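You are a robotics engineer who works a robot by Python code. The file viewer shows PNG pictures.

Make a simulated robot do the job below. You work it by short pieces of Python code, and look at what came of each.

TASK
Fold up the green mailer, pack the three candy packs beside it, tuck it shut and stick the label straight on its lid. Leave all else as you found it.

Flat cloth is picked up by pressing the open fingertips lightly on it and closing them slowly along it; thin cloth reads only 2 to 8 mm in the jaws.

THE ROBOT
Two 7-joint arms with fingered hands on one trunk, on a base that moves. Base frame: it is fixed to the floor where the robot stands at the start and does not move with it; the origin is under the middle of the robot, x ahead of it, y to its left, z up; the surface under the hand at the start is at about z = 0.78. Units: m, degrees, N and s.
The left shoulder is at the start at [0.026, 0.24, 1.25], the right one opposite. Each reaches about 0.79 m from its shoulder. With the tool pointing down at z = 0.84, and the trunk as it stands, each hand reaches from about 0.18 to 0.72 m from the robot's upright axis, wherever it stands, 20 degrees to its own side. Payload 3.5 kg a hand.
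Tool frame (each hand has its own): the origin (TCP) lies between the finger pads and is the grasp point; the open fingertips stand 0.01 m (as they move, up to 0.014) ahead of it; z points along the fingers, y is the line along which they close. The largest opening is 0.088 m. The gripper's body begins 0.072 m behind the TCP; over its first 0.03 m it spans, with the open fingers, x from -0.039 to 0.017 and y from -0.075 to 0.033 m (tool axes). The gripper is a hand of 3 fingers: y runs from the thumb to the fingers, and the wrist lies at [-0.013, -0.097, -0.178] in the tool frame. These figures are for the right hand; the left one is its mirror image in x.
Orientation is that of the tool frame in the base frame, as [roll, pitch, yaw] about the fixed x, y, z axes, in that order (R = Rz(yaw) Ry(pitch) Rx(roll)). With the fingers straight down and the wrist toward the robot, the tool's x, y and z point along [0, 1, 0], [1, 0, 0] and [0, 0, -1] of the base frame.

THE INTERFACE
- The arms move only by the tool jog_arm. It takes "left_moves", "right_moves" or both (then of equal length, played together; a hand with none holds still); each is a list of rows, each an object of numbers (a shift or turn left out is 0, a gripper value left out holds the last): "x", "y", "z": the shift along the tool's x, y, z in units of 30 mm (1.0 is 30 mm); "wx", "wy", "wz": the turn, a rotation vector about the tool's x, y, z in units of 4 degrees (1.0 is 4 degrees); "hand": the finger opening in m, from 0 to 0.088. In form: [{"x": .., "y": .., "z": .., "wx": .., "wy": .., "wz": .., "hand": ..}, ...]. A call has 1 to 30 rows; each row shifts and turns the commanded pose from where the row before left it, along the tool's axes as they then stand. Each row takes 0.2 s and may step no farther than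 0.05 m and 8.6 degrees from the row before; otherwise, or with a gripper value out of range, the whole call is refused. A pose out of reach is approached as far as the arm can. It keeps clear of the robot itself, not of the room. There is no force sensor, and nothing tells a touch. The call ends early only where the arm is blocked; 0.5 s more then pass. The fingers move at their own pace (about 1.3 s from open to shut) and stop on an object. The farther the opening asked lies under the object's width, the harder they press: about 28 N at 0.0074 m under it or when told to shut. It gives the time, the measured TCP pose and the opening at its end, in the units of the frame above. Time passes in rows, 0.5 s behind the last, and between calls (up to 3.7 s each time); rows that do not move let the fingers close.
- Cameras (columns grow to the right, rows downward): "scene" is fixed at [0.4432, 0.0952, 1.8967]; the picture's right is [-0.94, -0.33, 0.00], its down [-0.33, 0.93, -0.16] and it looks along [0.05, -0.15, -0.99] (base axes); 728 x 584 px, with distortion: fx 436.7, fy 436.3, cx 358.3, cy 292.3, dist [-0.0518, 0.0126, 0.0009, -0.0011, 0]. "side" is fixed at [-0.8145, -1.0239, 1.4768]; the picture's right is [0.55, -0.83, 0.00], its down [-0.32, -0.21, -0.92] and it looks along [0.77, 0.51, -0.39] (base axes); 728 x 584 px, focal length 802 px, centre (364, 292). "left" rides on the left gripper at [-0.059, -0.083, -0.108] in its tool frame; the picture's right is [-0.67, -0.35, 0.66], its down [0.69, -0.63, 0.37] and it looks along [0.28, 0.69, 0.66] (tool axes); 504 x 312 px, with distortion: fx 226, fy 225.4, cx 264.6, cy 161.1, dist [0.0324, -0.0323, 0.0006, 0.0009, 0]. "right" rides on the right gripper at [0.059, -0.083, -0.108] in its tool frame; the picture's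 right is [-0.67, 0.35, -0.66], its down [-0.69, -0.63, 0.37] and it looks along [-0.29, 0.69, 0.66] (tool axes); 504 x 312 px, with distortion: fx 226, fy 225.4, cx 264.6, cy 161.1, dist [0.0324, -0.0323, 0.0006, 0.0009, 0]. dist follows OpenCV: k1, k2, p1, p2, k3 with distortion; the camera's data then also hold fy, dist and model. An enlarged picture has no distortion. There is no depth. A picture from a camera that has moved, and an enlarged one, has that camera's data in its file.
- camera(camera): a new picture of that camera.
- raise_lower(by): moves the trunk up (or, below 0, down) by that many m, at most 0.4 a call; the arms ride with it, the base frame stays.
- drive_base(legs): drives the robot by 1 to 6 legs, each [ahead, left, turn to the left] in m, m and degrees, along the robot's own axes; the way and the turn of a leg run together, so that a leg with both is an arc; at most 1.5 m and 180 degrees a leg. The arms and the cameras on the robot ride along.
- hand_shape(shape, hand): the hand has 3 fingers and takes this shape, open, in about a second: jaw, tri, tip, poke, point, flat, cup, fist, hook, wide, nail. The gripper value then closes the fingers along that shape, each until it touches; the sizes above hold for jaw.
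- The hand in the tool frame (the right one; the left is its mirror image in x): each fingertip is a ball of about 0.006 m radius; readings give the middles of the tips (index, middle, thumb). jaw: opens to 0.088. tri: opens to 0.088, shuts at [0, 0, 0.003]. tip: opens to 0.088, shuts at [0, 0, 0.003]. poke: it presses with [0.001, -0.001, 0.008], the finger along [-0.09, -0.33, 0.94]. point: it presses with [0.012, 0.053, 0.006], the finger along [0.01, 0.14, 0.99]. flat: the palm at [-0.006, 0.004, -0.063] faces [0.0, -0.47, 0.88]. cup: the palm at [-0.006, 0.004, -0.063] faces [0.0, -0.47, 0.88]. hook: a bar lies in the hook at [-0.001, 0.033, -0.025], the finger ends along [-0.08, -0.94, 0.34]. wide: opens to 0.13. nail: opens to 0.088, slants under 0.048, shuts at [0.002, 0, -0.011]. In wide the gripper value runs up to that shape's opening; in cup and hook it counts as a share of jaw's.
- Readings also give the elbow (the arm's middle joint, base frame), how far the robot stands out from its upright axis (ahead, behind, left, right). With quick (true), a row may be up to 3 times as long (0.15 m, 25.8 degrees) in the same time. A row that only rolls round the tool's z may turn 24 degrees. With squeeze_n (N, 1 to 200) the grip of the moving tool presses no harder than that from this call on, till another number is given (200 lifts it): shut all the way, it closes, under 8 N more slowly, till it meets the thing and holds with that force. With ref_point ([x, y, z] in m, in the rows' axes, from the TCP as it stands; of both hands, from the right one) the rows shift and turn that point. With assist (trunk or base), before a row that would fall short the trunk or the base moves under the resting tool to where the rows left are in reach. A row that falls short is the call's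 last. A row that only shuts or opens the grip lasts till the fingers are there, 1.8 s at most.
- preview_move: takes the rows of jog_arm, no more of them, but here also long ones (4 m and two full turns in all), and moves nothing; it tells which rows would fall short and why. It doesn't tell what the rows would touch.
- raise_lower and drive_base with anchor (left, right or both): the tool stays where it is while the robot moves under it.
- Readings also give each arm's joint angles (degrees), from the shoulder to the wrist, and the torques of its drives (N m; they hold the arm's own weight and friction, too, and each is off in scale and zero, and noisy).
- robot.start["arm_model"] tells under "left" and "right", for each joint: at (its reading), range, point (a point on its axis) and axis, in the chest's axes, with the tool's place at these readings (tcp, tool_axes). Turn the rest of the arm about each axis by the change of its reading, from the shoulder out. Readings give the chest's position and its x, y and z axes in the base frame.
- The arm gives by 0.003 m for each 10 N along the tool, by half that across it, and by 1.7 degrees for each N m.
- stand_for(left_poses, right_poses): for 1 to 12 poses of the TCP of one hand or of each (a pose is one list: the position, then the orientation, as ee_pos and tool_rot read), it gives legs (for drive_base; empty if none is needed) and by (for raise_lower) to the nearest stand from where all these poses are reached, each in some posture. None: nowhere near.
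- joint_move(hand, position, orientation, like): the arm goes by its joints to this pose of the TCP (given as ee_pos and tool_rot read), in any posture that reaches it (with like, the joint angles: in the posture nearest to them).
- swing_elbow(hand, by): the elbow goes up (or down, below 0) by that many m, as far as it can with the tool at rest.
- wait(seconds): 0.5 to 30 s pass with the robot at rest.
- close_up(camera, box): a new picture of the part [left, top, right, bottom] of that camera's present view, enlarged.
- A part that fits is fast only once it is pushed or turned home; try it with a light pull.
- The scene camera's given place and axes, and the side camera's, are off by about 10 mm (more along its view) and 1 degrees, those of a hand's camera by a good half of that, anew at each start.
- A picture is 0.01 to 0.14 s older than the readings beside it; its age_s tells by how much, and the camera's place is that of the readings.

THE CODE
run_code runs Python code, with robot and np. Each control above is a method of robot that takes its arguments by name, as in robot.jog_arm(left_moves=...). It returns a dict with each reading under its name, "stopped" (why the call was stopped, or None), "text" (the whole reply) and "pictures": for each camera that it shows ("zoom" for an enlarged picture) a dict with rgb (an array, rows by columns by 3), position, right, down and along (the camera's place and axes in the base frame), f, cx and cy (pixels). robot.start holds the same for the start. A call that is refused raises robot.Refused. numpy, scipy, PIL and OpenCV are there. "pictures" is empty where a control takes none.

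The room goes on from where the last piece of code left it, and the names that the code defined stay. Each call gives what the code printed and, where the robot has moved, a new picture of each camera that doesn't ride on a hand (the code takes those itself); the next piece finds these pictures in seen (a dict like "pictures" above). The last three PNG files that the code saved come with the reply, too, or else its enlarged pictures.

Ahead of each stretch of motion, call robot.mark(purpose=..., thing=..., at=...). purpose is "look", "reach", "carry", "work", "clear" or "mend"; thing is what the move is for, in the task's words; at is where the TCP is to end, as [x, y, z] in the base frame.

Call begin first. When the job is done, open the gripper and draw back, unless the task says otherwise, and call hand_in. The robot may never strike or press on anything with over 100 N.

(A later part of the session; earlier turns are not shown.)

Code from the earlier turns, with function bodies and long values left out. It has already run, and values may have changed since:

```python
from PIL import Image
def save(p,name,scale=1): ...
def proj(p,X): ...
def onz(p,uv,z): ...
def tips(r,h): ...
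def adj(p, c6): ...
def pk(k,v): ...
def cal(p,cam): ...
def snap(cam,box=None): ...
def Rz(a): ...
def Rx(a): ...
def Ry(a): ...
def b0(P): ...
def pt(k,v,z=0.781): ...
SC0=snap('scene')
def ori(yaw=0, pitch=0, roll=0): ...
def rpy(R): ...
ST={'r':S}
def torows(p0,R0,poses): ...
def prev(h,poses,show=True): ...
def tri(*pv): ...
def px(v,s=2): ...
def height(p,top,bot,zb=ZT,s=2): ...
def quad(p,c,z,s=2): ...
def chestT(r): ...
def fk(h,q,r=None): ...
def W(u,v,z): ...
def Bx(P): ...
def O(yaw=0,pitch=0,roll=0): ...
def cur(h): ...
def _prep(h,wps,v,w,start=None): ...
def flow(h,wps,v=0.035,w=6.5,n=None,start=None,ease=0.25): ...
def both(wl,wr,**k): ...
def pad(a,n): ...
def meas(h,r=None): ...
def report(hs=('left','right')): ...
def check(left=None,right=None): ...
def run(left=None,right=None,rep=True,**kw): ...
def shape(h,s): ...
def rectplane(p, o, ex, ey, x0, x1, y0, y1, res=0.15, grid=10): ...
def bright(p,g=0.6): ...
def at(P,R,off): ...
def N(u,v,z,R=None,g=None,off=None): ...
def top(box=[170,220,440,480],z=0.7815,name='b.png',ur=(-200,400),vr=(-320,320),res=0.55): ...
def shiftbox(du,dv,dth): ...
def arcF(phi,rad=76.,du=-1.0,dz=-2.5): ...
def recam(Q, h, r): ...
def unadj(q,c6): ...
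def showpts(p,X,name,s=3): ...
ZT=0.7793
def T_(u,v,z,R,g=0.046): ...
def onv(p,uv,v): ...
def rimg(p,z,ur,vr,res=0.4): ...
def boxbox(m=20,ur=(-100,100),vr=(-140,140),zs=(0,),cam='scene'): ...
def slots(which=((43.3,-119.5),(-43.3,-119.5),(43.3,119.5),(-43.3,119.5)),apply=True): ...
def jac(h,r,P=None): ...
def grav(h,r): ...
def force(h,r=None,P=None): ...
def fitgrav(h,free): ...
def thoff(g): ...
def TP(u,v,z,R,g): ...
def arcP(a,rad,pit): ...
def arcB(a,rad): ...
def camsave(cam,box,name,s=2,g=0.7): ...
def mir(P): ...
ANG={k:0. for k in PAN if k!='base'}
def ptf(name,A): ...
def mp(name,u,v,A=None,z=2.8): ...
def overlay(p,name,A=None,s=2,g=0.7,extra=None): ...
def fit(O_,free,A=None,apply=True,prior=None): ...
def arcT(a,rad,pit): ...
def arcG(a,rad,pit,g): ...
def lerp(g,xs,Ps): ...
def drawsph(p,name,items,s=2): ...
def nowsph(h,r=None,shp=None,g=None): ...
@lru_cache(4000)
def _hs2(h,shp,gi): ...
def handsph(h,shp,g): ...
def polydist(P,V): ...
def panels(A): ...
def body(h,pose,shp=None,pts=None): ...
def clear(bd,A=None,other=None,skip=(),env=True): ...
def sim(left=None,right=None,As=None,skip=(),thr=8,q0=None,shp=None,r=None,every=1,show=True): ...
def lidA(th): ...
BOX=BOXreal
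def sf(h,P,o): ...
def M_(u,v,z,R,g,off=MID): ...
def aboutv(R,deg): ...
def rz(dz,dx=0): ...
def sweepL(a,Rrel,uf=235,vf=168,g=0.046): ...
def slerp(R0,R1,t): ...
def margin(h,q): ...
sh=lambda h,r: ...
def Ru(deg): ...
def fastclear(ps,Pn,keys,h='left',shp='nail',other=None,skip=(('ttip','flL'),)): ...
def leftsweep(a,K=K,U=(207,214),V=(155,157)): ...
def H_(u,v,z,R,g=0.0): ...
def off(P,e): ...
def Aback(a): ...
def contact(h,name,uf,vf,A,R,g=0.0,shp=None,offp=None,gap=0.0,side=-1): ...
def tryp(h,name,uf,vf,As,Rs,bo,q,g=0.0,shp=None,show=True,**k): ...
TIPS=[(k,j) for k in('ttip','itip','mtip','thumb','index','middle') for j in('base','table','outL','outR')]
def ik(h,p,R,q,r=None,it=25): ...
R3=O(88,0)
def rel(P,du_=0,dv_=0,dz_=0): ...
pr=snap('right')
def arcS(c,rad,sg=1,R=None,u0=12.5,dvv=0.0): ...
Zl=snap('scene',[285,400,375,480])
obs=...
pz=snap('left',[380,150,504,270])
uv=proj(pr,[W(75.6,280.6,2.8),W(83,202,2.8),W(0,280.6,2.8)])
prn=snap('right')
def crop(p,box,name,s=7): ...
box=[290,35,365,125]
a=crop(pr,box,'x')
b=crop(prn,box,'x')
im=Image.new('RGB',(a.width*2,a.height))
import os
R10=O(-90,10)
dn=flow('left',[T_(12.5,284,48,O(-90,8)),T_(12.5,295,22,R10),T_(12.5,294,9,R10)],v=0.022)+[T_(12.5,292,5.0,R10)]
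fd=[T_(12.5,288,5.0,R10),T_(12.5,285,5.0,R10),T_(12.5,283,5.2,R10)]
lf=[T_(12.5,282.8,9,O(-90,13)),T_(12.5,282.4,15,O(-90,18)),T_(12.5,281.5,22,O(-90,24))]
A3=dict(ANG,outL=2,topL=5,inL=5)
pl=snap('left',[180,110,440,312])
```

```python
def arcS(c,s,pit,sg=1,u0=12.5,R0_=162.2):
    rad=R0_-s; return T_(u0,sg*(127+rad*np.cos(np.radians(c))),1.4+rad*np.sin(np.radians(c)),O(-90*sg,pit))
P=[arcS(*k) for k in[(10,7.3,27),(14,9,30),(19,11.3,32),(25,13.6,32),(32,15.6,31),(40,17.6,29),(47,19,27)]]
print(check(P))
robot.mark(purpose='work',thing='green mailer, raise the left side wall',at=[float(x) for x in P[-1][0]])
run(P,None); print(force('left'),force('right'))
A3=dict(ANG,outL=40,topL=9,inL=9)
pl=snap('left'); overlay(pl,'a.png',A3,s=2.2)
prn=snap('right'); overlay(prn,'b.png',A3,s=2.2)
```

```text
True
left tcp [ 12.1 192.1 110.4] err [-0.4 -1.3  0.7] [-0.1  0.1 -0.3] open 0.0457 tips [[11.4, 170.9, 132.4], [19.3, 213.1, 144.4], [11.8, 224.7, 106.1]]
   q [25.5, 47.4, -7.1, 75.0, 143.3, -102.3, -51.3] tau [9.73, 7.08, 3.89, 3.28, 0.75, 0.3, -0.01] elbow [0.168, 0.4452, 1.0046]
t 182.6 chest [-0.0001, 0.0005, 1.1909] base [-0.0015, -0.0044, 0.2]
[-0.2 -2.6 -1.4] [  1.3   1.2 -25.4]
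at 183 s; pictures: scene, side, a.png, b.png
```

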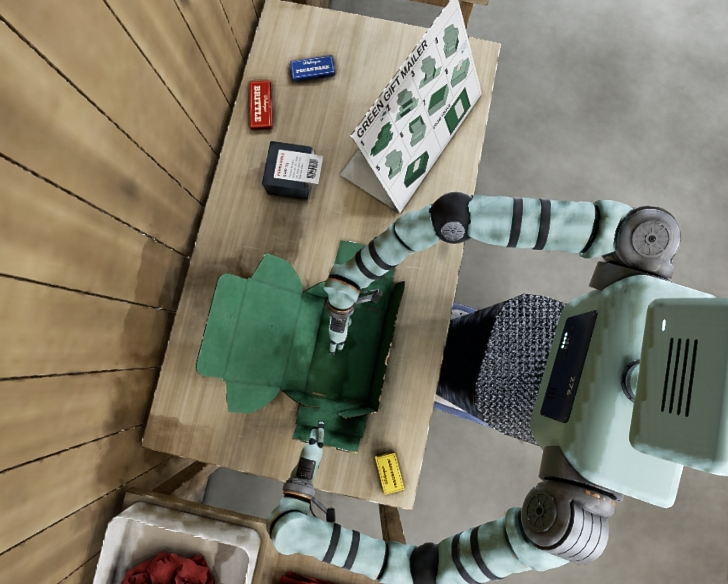

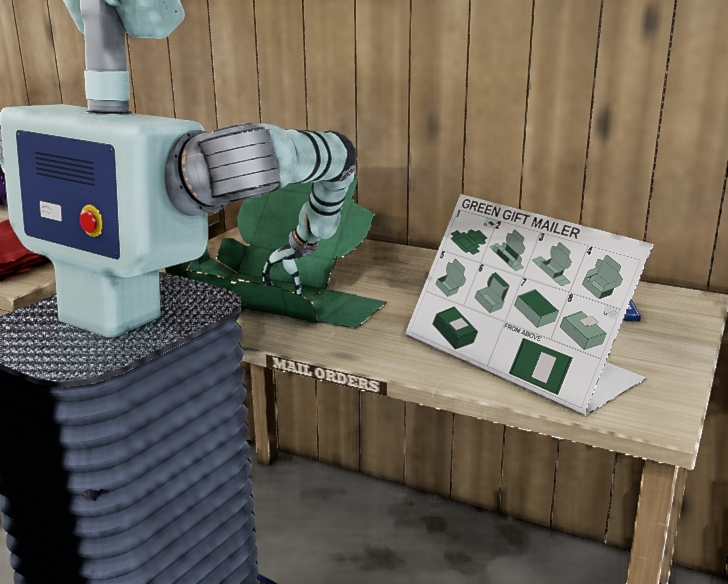

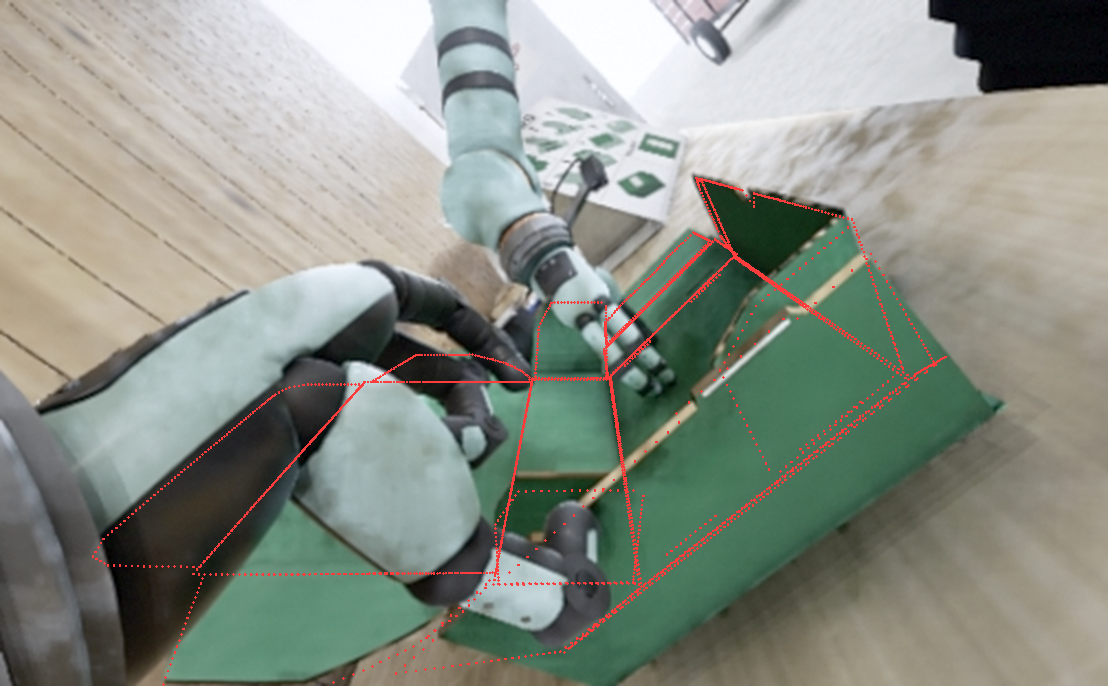

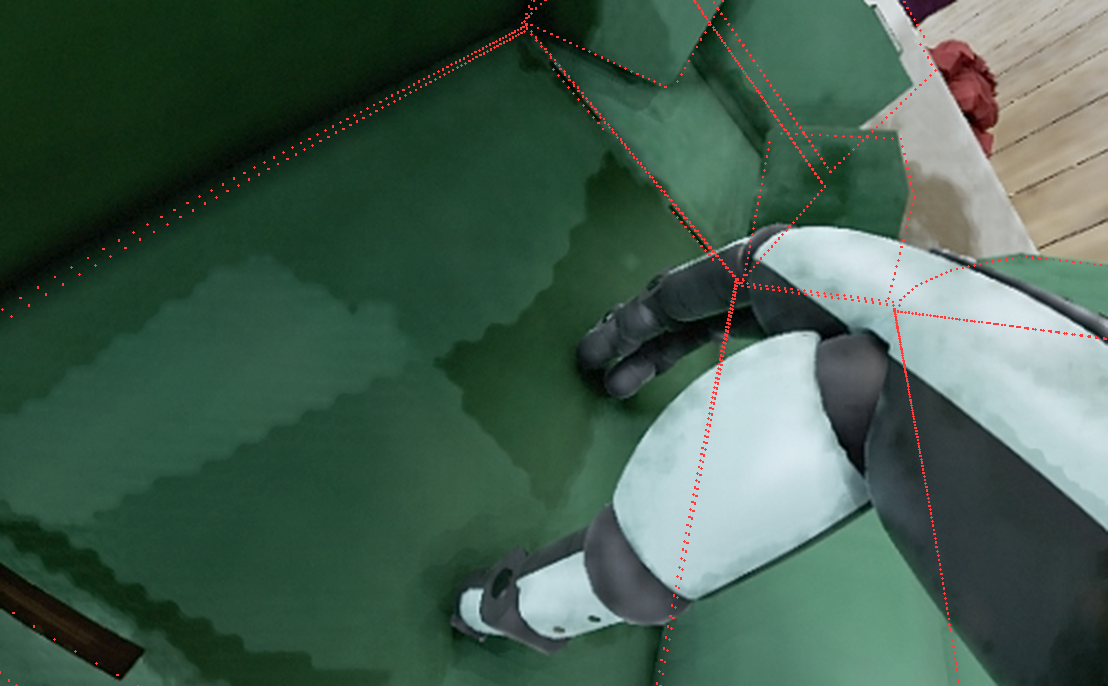

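```python
Zl=snap('scene',[280,385,380,470]); 
obs=[(pl,2.2,(866,257),('inL',-75.6,280.6)),(pl,2.2,(1003,403),('outL',-83,202.5,0)),(prn,2.2,(912,91),('inL',75.6,280.6)),(pl,2.2,(692,393),('inL',-29.5,284))]
B=fit(obs,['outL','topL','inL'],dict(ANG,outL=20,topL=28,inL=28),apply=False,prior={'topL':0.05,'inL':0.05})
overlay(Zl,'b.png',B,s=1.4); print(np.round(mp('inL',12,280.6,B,z=0),1),np.round(mp('inL',12,280.6,B),1))
pz=snap('left',[200,170,330,312]); overlay(pz,'a.png',B,s=1.5)
```

```text
{'outL': (27.1, 0.3), 'topL': (-26.1, 3.7), 'inL': (80.2, 3.7)} res mm [3.9, 1.9, 4.3, 2.6]
[ 12.  213.8 105.5] [ 12.  211.1 106. ]
at 183 s; pictures: b.png, a.png
```

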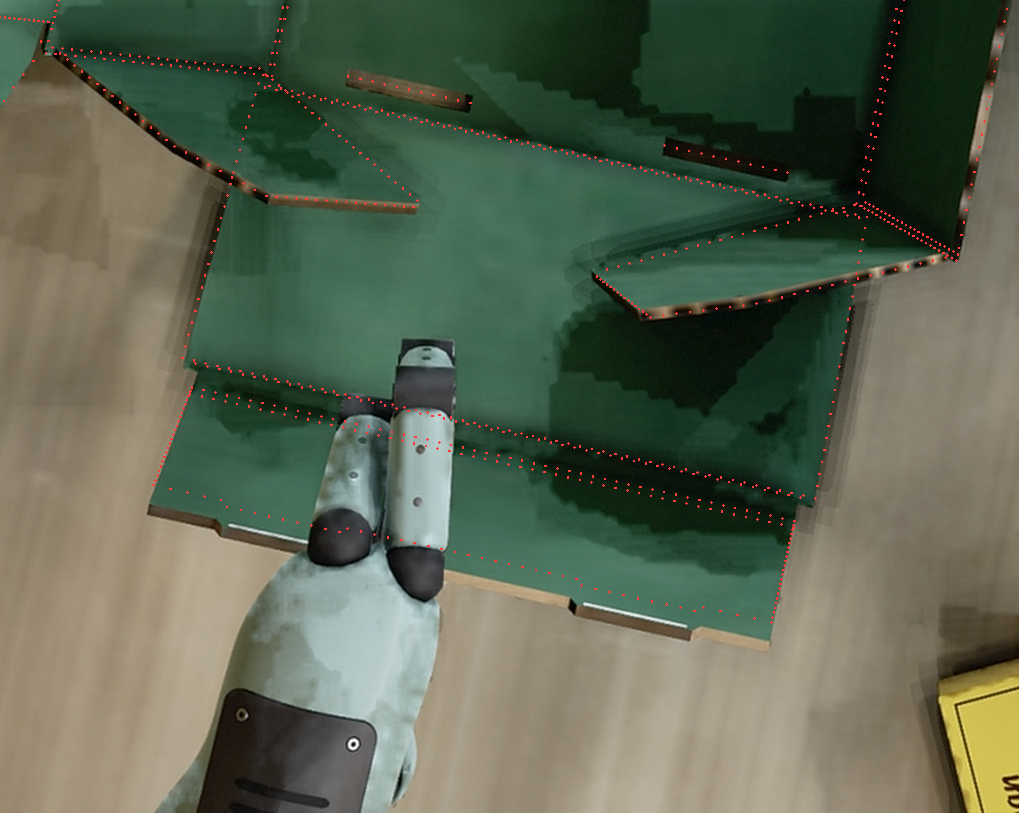

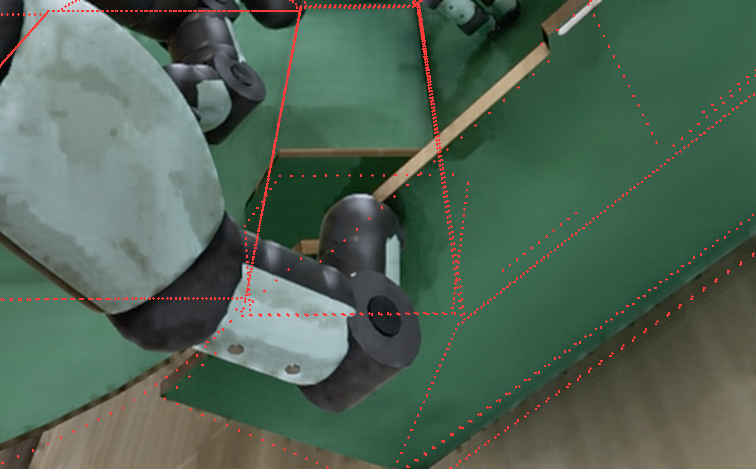

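```python
P=[arcS(*k) for k in[(52,20.5,28),(59,22.5,29),(67,24,30),(76,24,30),(85,24,29),(93,24,27),(98,24,26)]]
print(check(P))
robot.mark(purpose='work',thing='green mailer, raise the left side wall',at=[float(x) for x in P[-1][0]])
run(P,None); print(force('left'),force('right'))
A3=dict(ANG,outL=88,topL=15,inL=15,efL=90,ebL=92)
pl=snap('left'); overlay(pl,'a.png',A3,s=2.2)
prn=snap('right'); overlay(prn,'b.png',A3,s=2.2)
Zl=snap('scene',[270,360,400,470]); overlay(Zl,'c.png',A3,s=1.4)
```

```text
True
left tcp [ 10.6  74.1 144.1] err [-1.9 -2.4  2.8] [-0.1 -0.  -0.4] open 0.0457 tips [[9.8, 52.5, 165.7], [17.7, 94.4, 178.5], [9.3, 106.0, 140.6]]
   q [30.2, 40.1, -12.5, 89.1, 127.9, -89.9, -39.0] tau [10.37, 6.08, 3.91, 3.39, 0.54, 0.39, -0.03] elbow [0.1926, 0.4171, 0.9911]
t 184.4 chest [-0.0008, 0.0005, 1.1907] base [-0.0015, -0.0044, 0.2]
[ 0.2 -0.5 -0.8] [  0.7   0.1 -24.1]
at 184 s; pictures: scene, side, a.png, b.png, c.png
```

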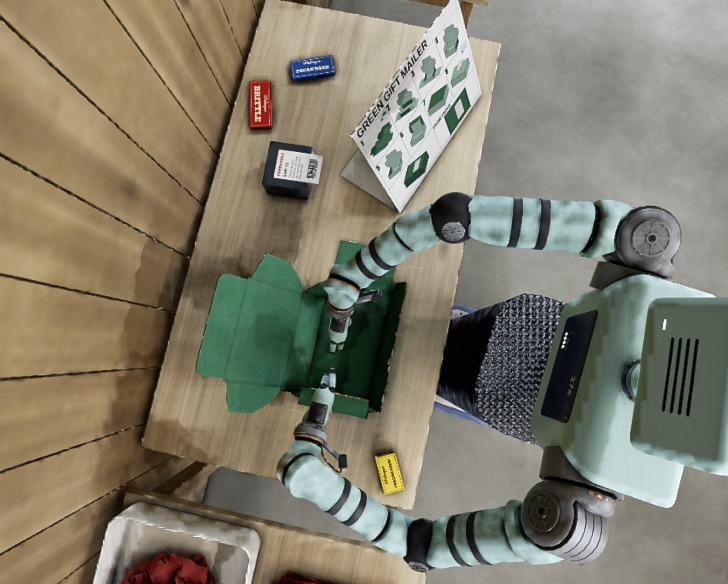

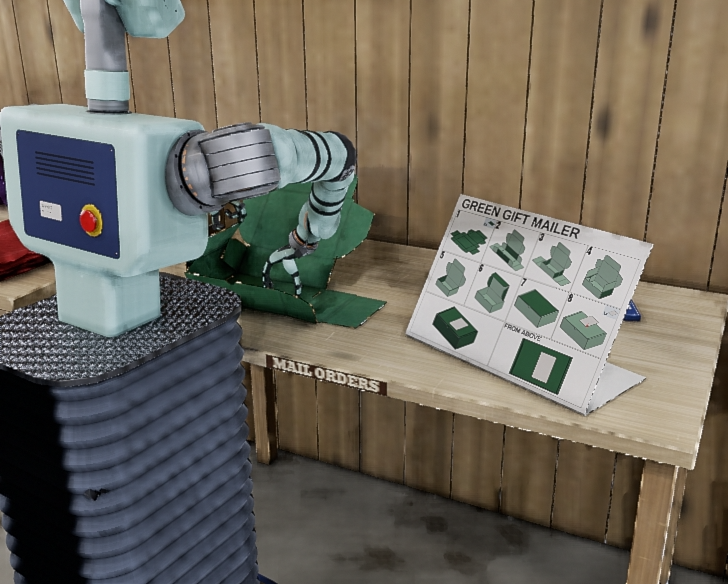

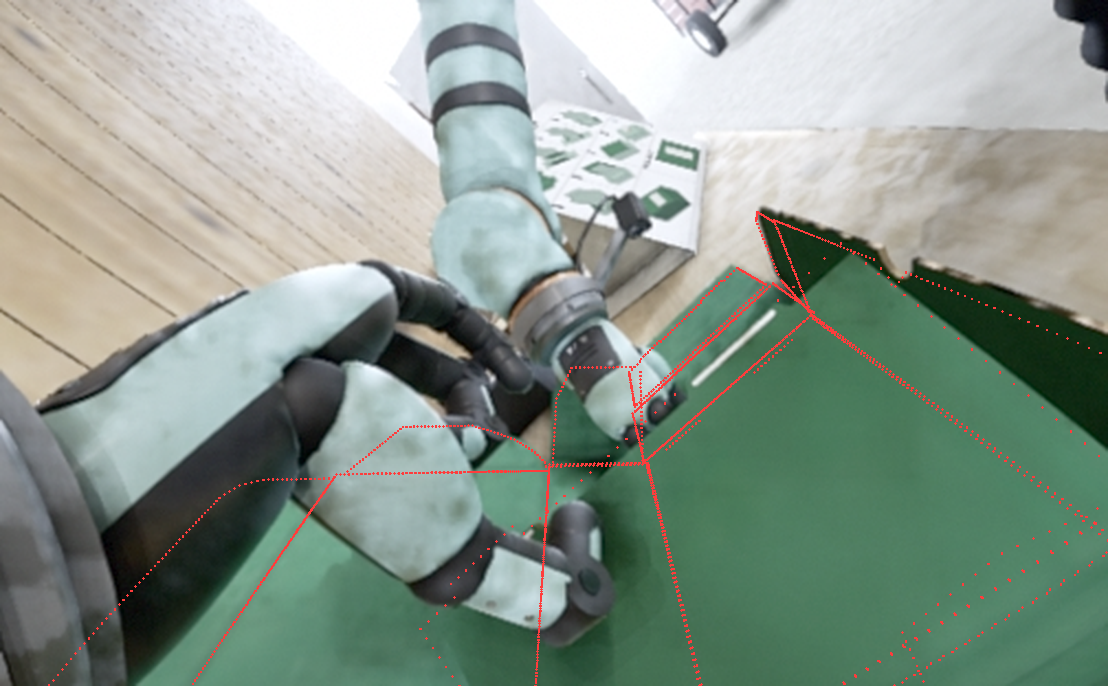

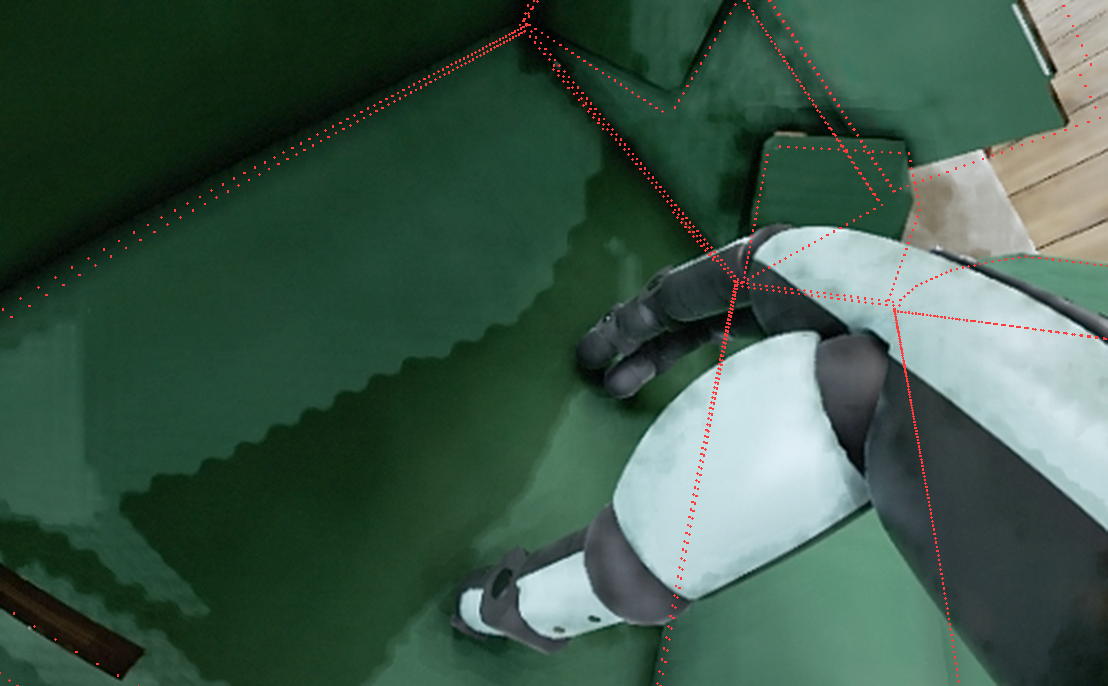

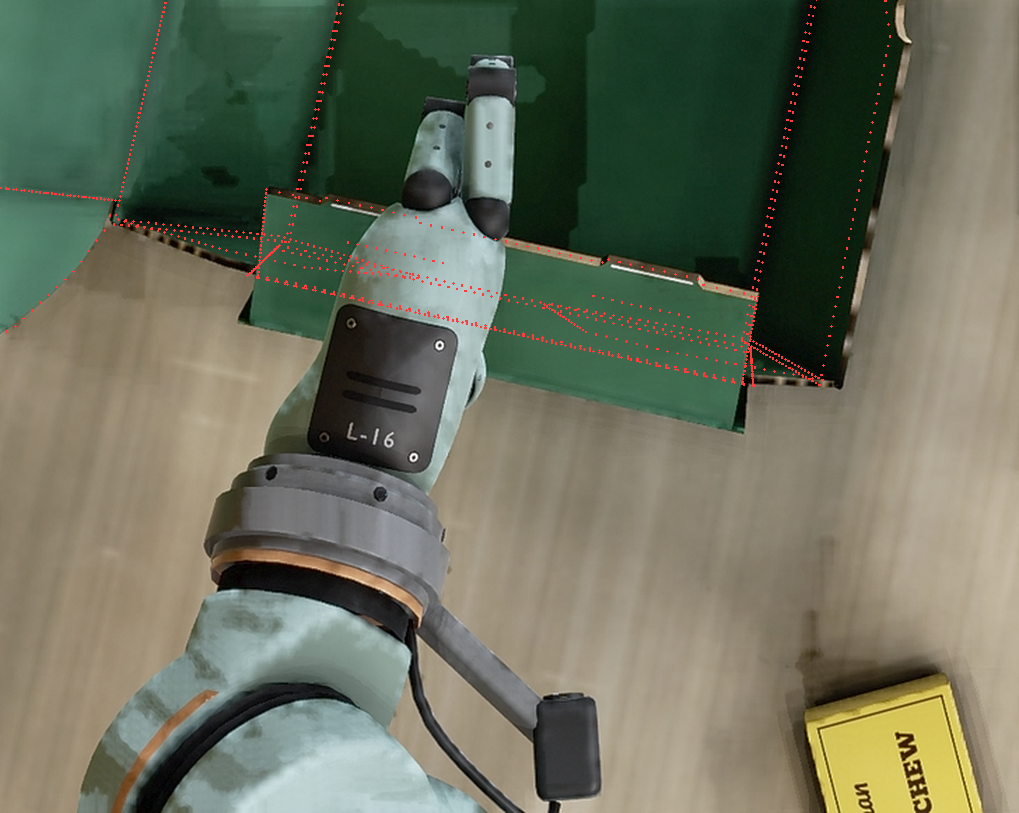

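```python
P=[arcS(*k) for k in[(103,25,26),(108,26.5,25),(112,28,24)]]
robot.mark(purpose='work',thing='green mailer, raise the left side wall',at=[float(x) for x in P[-1][0]])
run(P,None); print(force('left'))
A3=dict(ANG,outL=89,topL=25,inL=25,efL=92,ebL=100,front=66)
Zl=snap('scene',[270,340,400,450]); overlay(Zl,'c.png',A3,s=1.4)
prn=snap('right'); overlay(prn,'b.png',A3,s=2.2)
```

```text
left tcp [ 10.1  41.6 130.5] err [-2.4 -3.7  2.7] [-0.1 -0.2 -0.3] open 0.0457 tips [[9.3, 19.3, 151.3], [17.1, 60.8, 165.6], [9.9, 74.2, 128.6]]
   q [31.7, 37.0, -15.7, 89.5, 121.6, -87.0, -37.7] tau [10.21, 4.94, 3.51, 3.37, 0.33, 0.26, -0.04] elbow [0.2051, 0.3976, 0.982]
t 185.5 chest [-0.0009, 0.0004, 1.1907] base [-0.0015, -0.0044, 0.2]
[ 0.3 -1.1 -2.2]
at 185 s; pictures: scene, side, c.png, b.png
```

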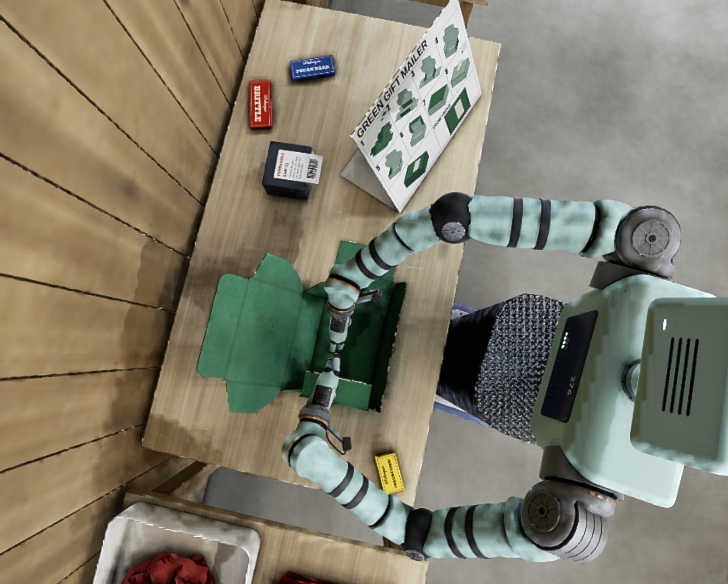

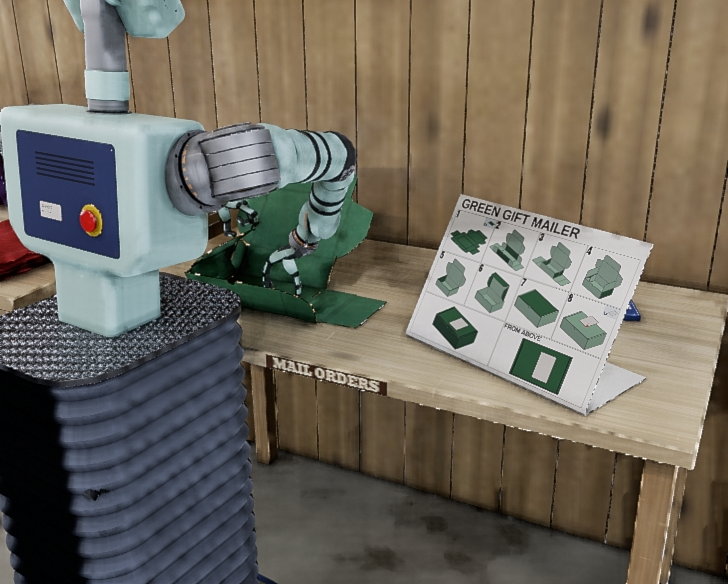

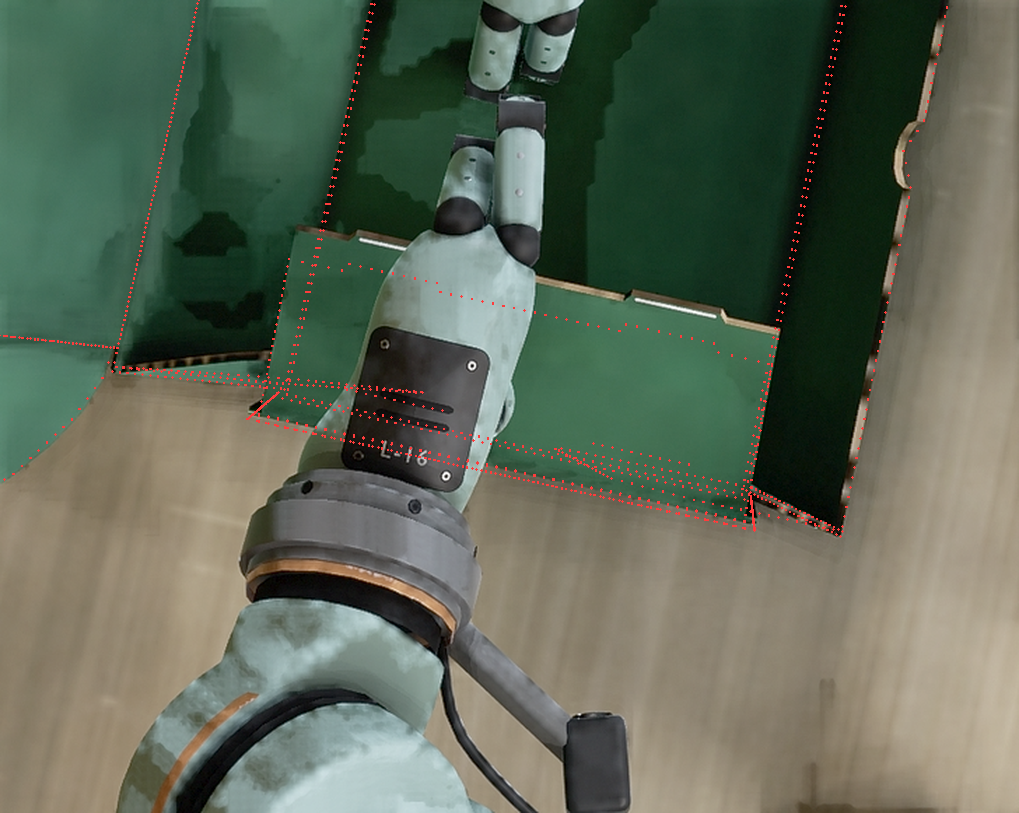

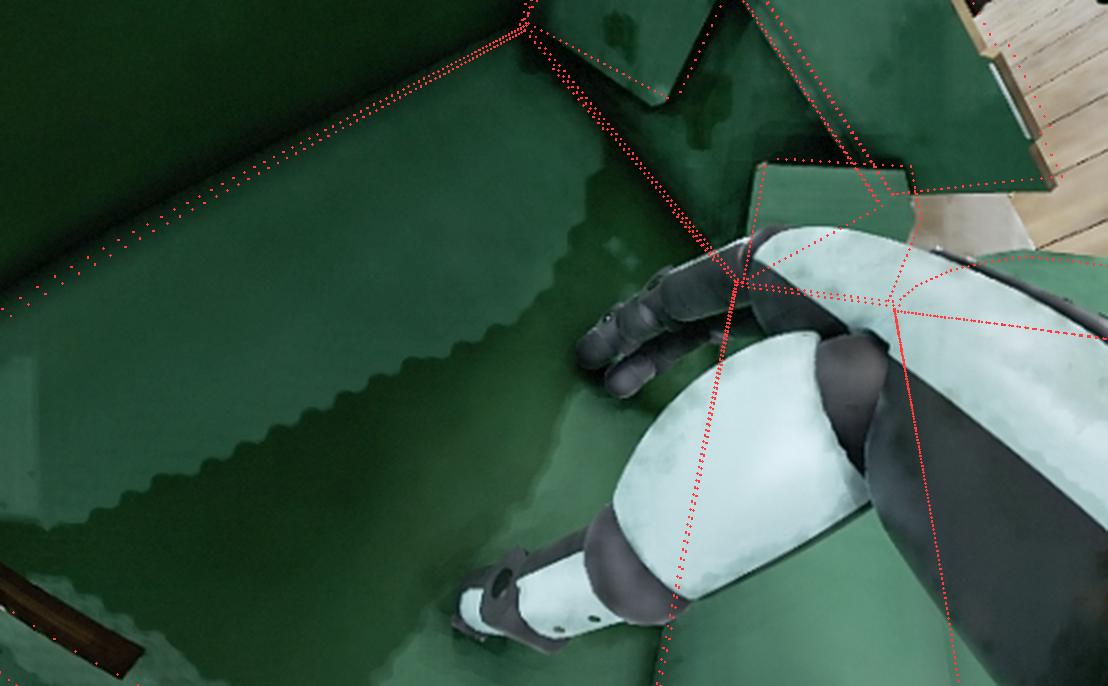

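```python
P=[arcS(*k) for k in[(108,26.5,25),(100,24.5,26),(90,23,27),(79,22,28),(68,21,29),(58,20,30),(50,19,30)]]
P+=flow('left',[T_(12.5,240,106,O(-90,30)),T_(12,266,128,O(-90,30)),T_(10,284,140,O(-90,30))],start=P[-1],v=0.02)
print(len(P),check(P))
robot.mark(purpose='clear',thing='green mailer, left side wall',at=[float(x) for x in P[-1][0]])
run(P,None)
A3=dict(ANG,outL=42,topL=12,inL=12,efL=70,ebL=77,front=69)
Zl=snap('scene',[250,340,410,480]); overlay(Zl,'c.png',A3,s=1.4)
prn=snap('right'); overlay(prn,'b.png',A3,s=2.2)
pl=snap('left'); overlay(pl,'a.png',A3,s=2.2)
```

```text
12 True
left tcp [  9.2 248.1 144.7] err [-0.8 -4.9 -0.5] [-0.2 -0.4 -0.4] open 0.0457 tips [[8.3, 228.1, 167.8], [16.2, 270.8, 177.6], [9.1, 280.3, 139.4]]
   q [25.6, 53.6, -4.1, 69.4, 155.9, -111.4, -51.1] tau [10.0, 9.32, 4.27, 2.78, 0.56, 0.29, 0.02] elbow [0.1645, 0.4695, 1.0325]
t 189.1 chest [-0.0009, 0.001, 1.1907] base [-0.0015, -0.0044, 0.2]
at 189 s; pictures: scene, side, c.png, b.png, a.png
```

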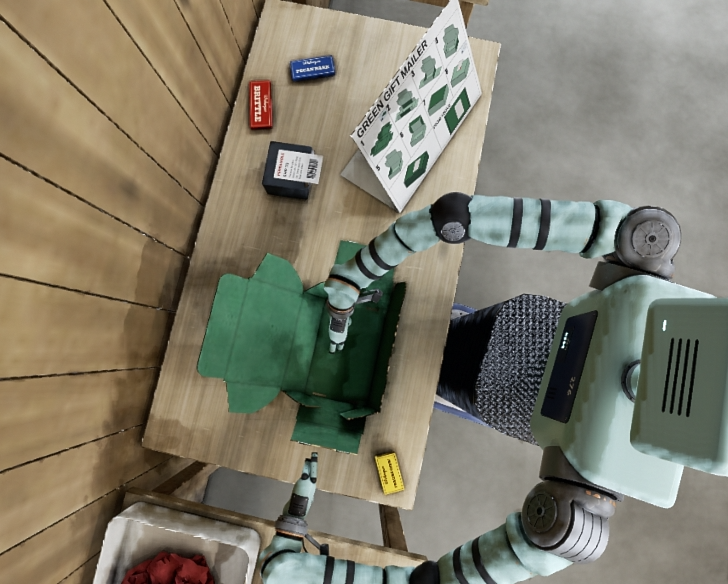

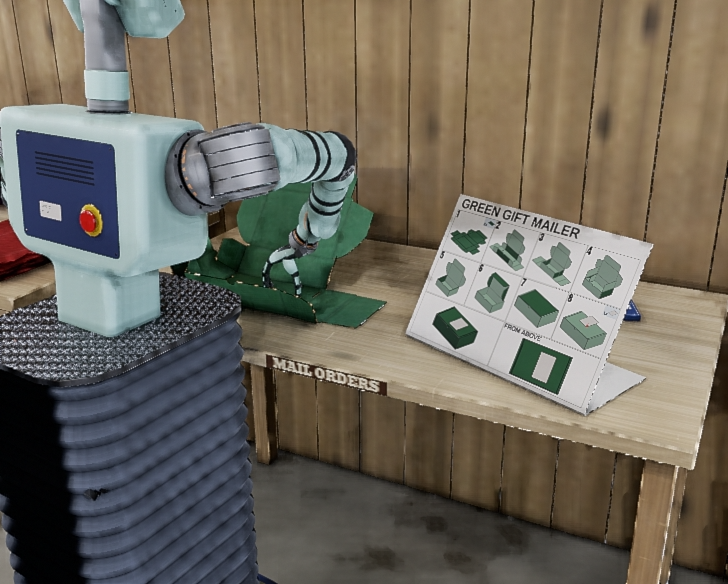

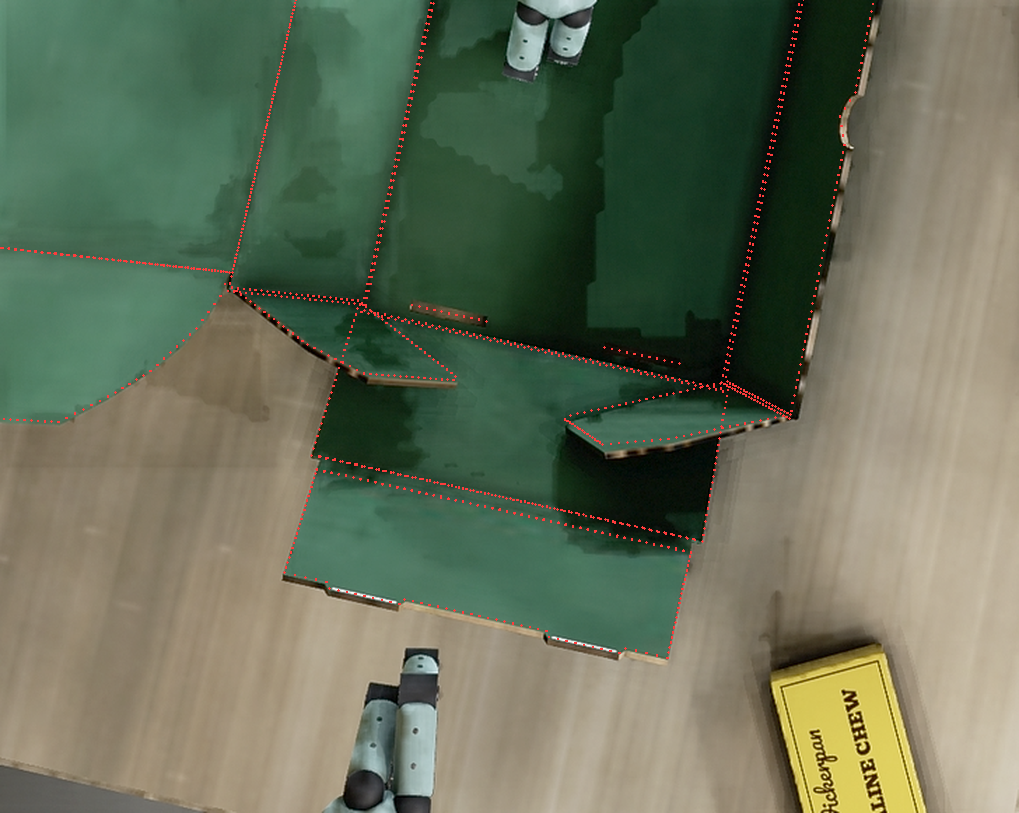

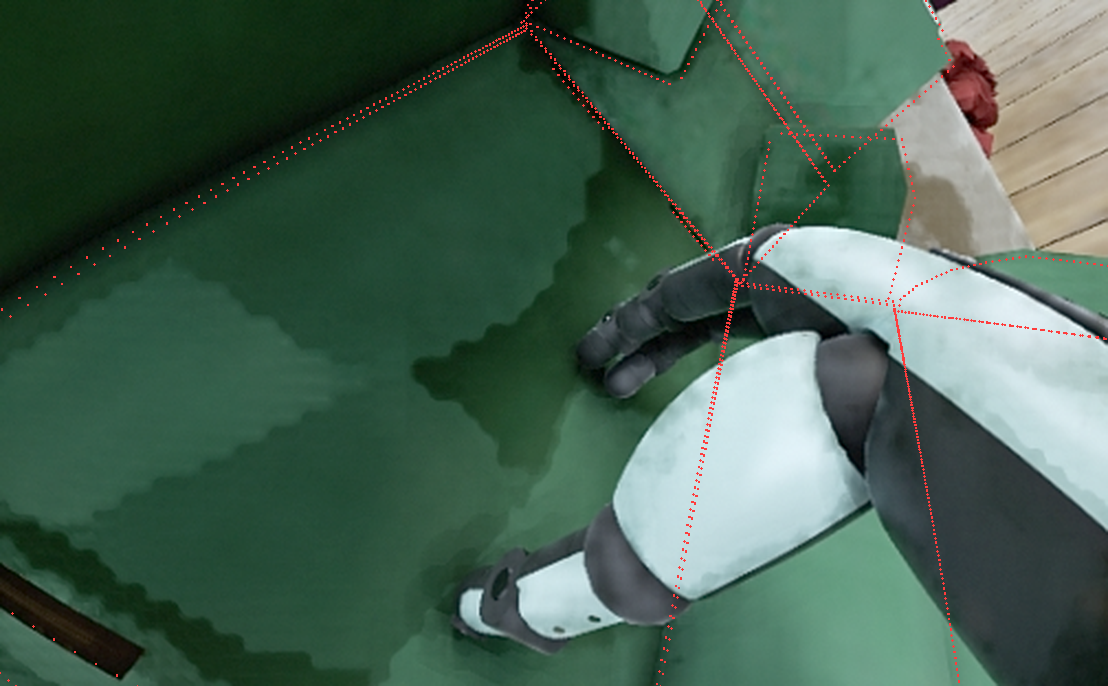

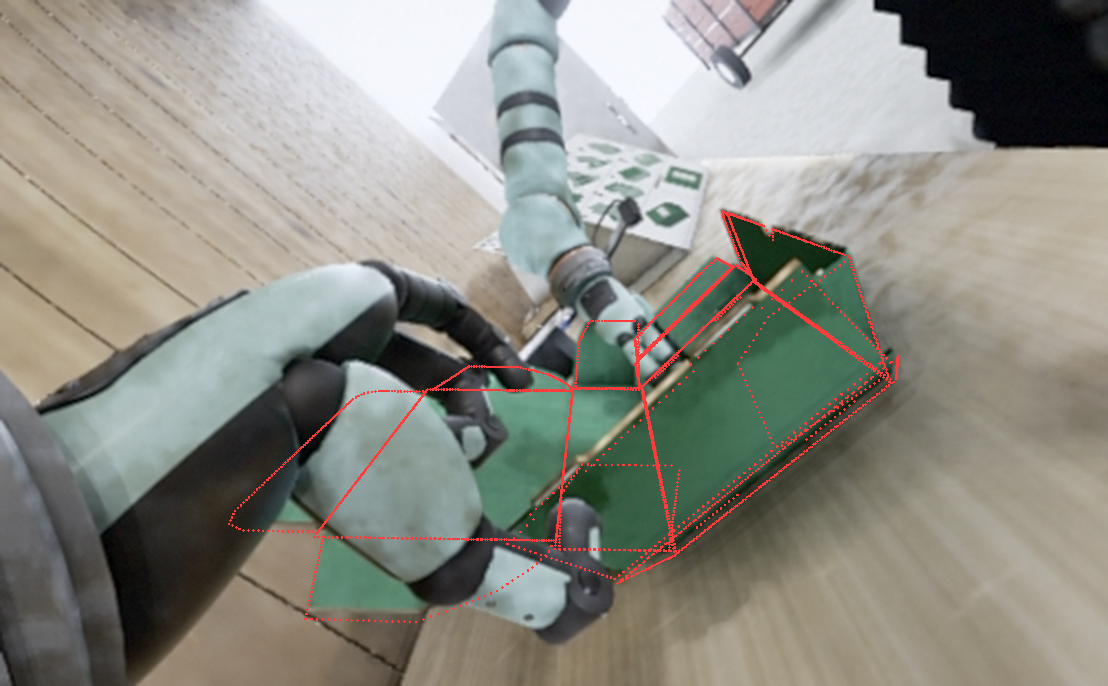

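```python
ANG.update(outL=42,topL=12,inL=12,efL=66,ebL=75,front=68,back=47.5)
Zr=snap('scene',[270,250,390,340]); overlay(Zr,'c.png',ANG,s=1.4)
def alignY(y,zhint):
    y=np.array(y,float); y/=np.linalg.norm(y); z=np.array(zhint,float); z-=y*(z@y); z/=np.linalg.norm(z)
    return Rz(BOX['th'])@np.c_[np.cross(y,z),y,z]
def earpose(b_,e_,lean,g,r_=22,s_=48,back=0):
    A=dict(ANG,back=b_,ebR=e_); Rp,_=ptf('ebR',A); P=mp('ebR',81+r_,-123.7-s_-back,A,z=1.4)
    R=alignY(Rp[:,2],[np.sin(np.radians(lean)),0,-np.cos(np.radians(lean))])
    return (at(W(*P),R,np.array([0,0,0.001])),R,g),A
q=np.array(ST['r']['right_joint angles'],float)
for b_,e_,l_ in[(47.5,62,14),(60,63,14),(73,65,15),(86,68,16)]:
    ps,A=earpose(b_,e_,l_,0.003); q,e,pts=ik('right',ps[0],ps[1],q,it=60)
    print(b_,np.round(Bx(ps[0])),np.round(rpy(ps[1])),'err %.0f'%(e*1000),np.round(q).astype(int).tolist(),clear(body('right',ps,'jaw',pts),A,None,[(k,'ebR') for k in('ttip','itip','mtip','thumb','index','middle')])[:4])
pin,_=earpose(47.5,62,14,0.035); pre,_=earpose(47.5,62,14,0.04,r_=30,back=42)
ap=flow('right',[(W(16,-48,28),R3,0.07),(W(14,-85,62),aboutv(O(93,4),5),0.055),(W(16,-148,82),slerp(R3,pre[1],0.75),0.045),pre,pin],v=0.03)
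print(len(ap),check(None,ap+[earpose(b_,e_,l_,0.003)[0] for b_,e_,l_ in[(60,63,14),(73,65,15),(86,68,16)]]))
sim(None,ap,ANG,skip=[('l','*','*')]+[('r',)+t for t in TIPS],thr=12);
```

```text
47.5 [  65. -147.   47.] [ 161.   13. -156.] err 2 [76, 11, -108, 11, -29, 93, 22] [(16.6, 'palm', 'ebR'), (32.6, 'ttip', 'outR'), (33.6, 'mtip', 'back'), (35.4, 'ttip', 'table')]
60 [  55. -146.   43.] [ 167.   13. -152.] err 0 [79, 18, -108, 29, -30, 80, 28] [(16.0, 'palm', 'ebR'), (28.9, 'ttip', 'outR'), (31.7, 'ttip', 'table'), (32.6, 'mtip', 'back')]
73 [  46. -144.   36.] [ 173.   14. -151.] err 0 [82, 24, -110, 44, -30, 65, 37] [(15.8, 'palm', 'ebR'), (23.0, 'ttip', 'outR'), (25.7, 'itip', 'base'), (25.8, 'ttip', 'table')]
86 [  38. -142.   27.] [ 178.   15. -152.] err 0 [85, 26, -112, 55, -29, 51, 46] [(14.0, 'palm', 'ebR'), (14.1, 'ring', 'flR'), (14.2, 'itip', 'outR'), (15.9, 'itip', 'base')]
9 True
8  R SHORT 2 
{'left': [26.0, 54.0, -4.0, 68.0, 156.0, -112.0, -51.0], 'right': [76.0, 12.0, -108.0, 11.0, -29.0, 93.0, 22.0]}
at 189 s; pictures: scene, side, c.png
```

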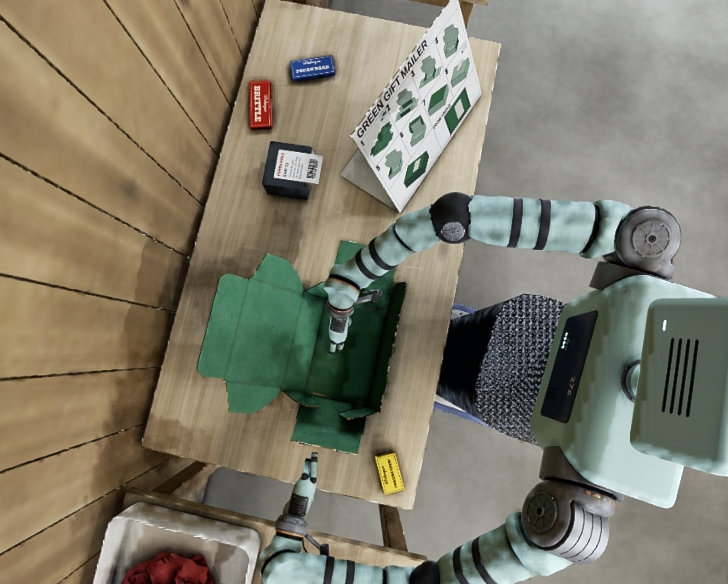

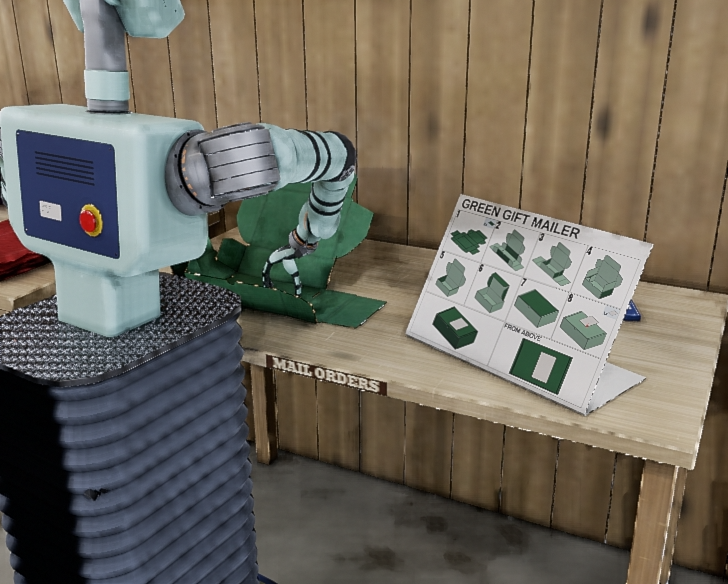

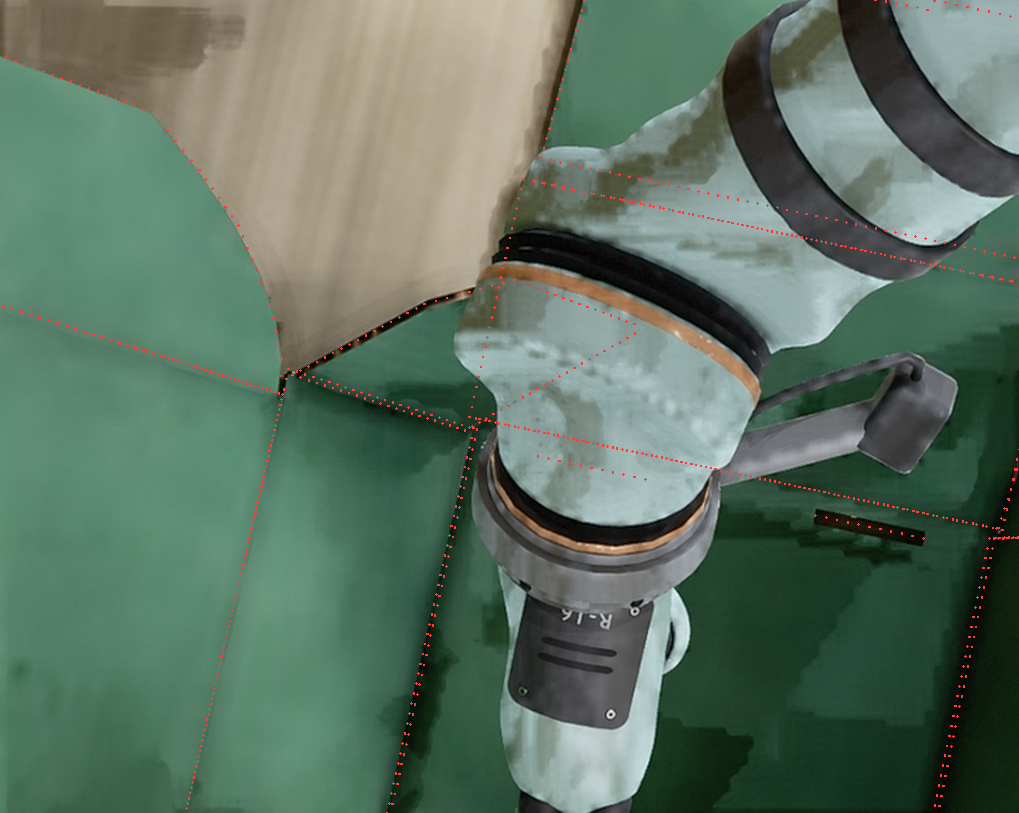

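```python
eR=(-1.5,-0.8,2.3)
pin,_=earpose(47.5,62,24,0.03); pre,_=earpose(47.5,62,22,0.04,r_=30,back=42)
ap=flow('right',[(W(16,-48,28),R3,0.07),(W(12,-85,62),aboutv(O(93,4),7),0.055),(W(14,-148,82),slerp(R3,pre[1],0.75),0.045),pre,pin],v=0.028)
ap=off(ap,eR); print(len(ap),check(None,ap)); sim(None,ap,ANG,skip=[('l','*','*')]+[('r',)+t for t in TIPS],thr=10)
robot.mark(purpose='reach',thing='green mailer, right back ear',at=[float(x) for x in ap[-1][0]])
run(None,ap); print(np.round(Bx(pin[0]),1))
print(slots(which=((43.3,119.5),(-43.3,-119.5)),apply=False))
prn=snap('right'); overlay(prn,'b.png',ANG,s=2.2)
Zs=snap('side',[260,220,400,330]); overlay(Zs,'a.png',ANG,s=1.4)
```

```text
10 True
{'left': [26.0, 54.0, -4.0, 68.0, 156.0, -112.0, -51.0], 'right': [75.0, 26.0, -99.0, 40.0, -23.0, 67.0, 23.0]}
right tcp [  64.3 -147.    47.7] err [-1.6 -1.1  2.9] [-0.1 -0.2  0. ] open 0.0316 tips [[53.8, -128.2, 49.0], [66.5, -125.1, 55.3], [71.4, -164.0, 39.8]]
   q [75.1, 28.8, -98.5, 45.4, -23.1, 64.1, 24.5] tau [16.3, 3.63, 4.17, -1.16, 0.41, 0.16, 0.16] elbow [0.3397, -0.2901, 1.1064]
t 192.2 chest [0.003, 0.0015, 1.1909] base [-0.0015, -0.0044, 0.2]
[  64.3 -146.7   47.1]
(43.3, 119.5) [ 43.7 119.7] 33.6 4.8 True
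(-43.3, -119.5) [ -43.1 -119.3] 33.2 4.4 True
shift [0.3 0.2] -0.04
(array([0.3       , 0.23964419]), np.float64(-0.04298264862519076))
at 192 s; pictures: scene, side, b.png, a.png
```

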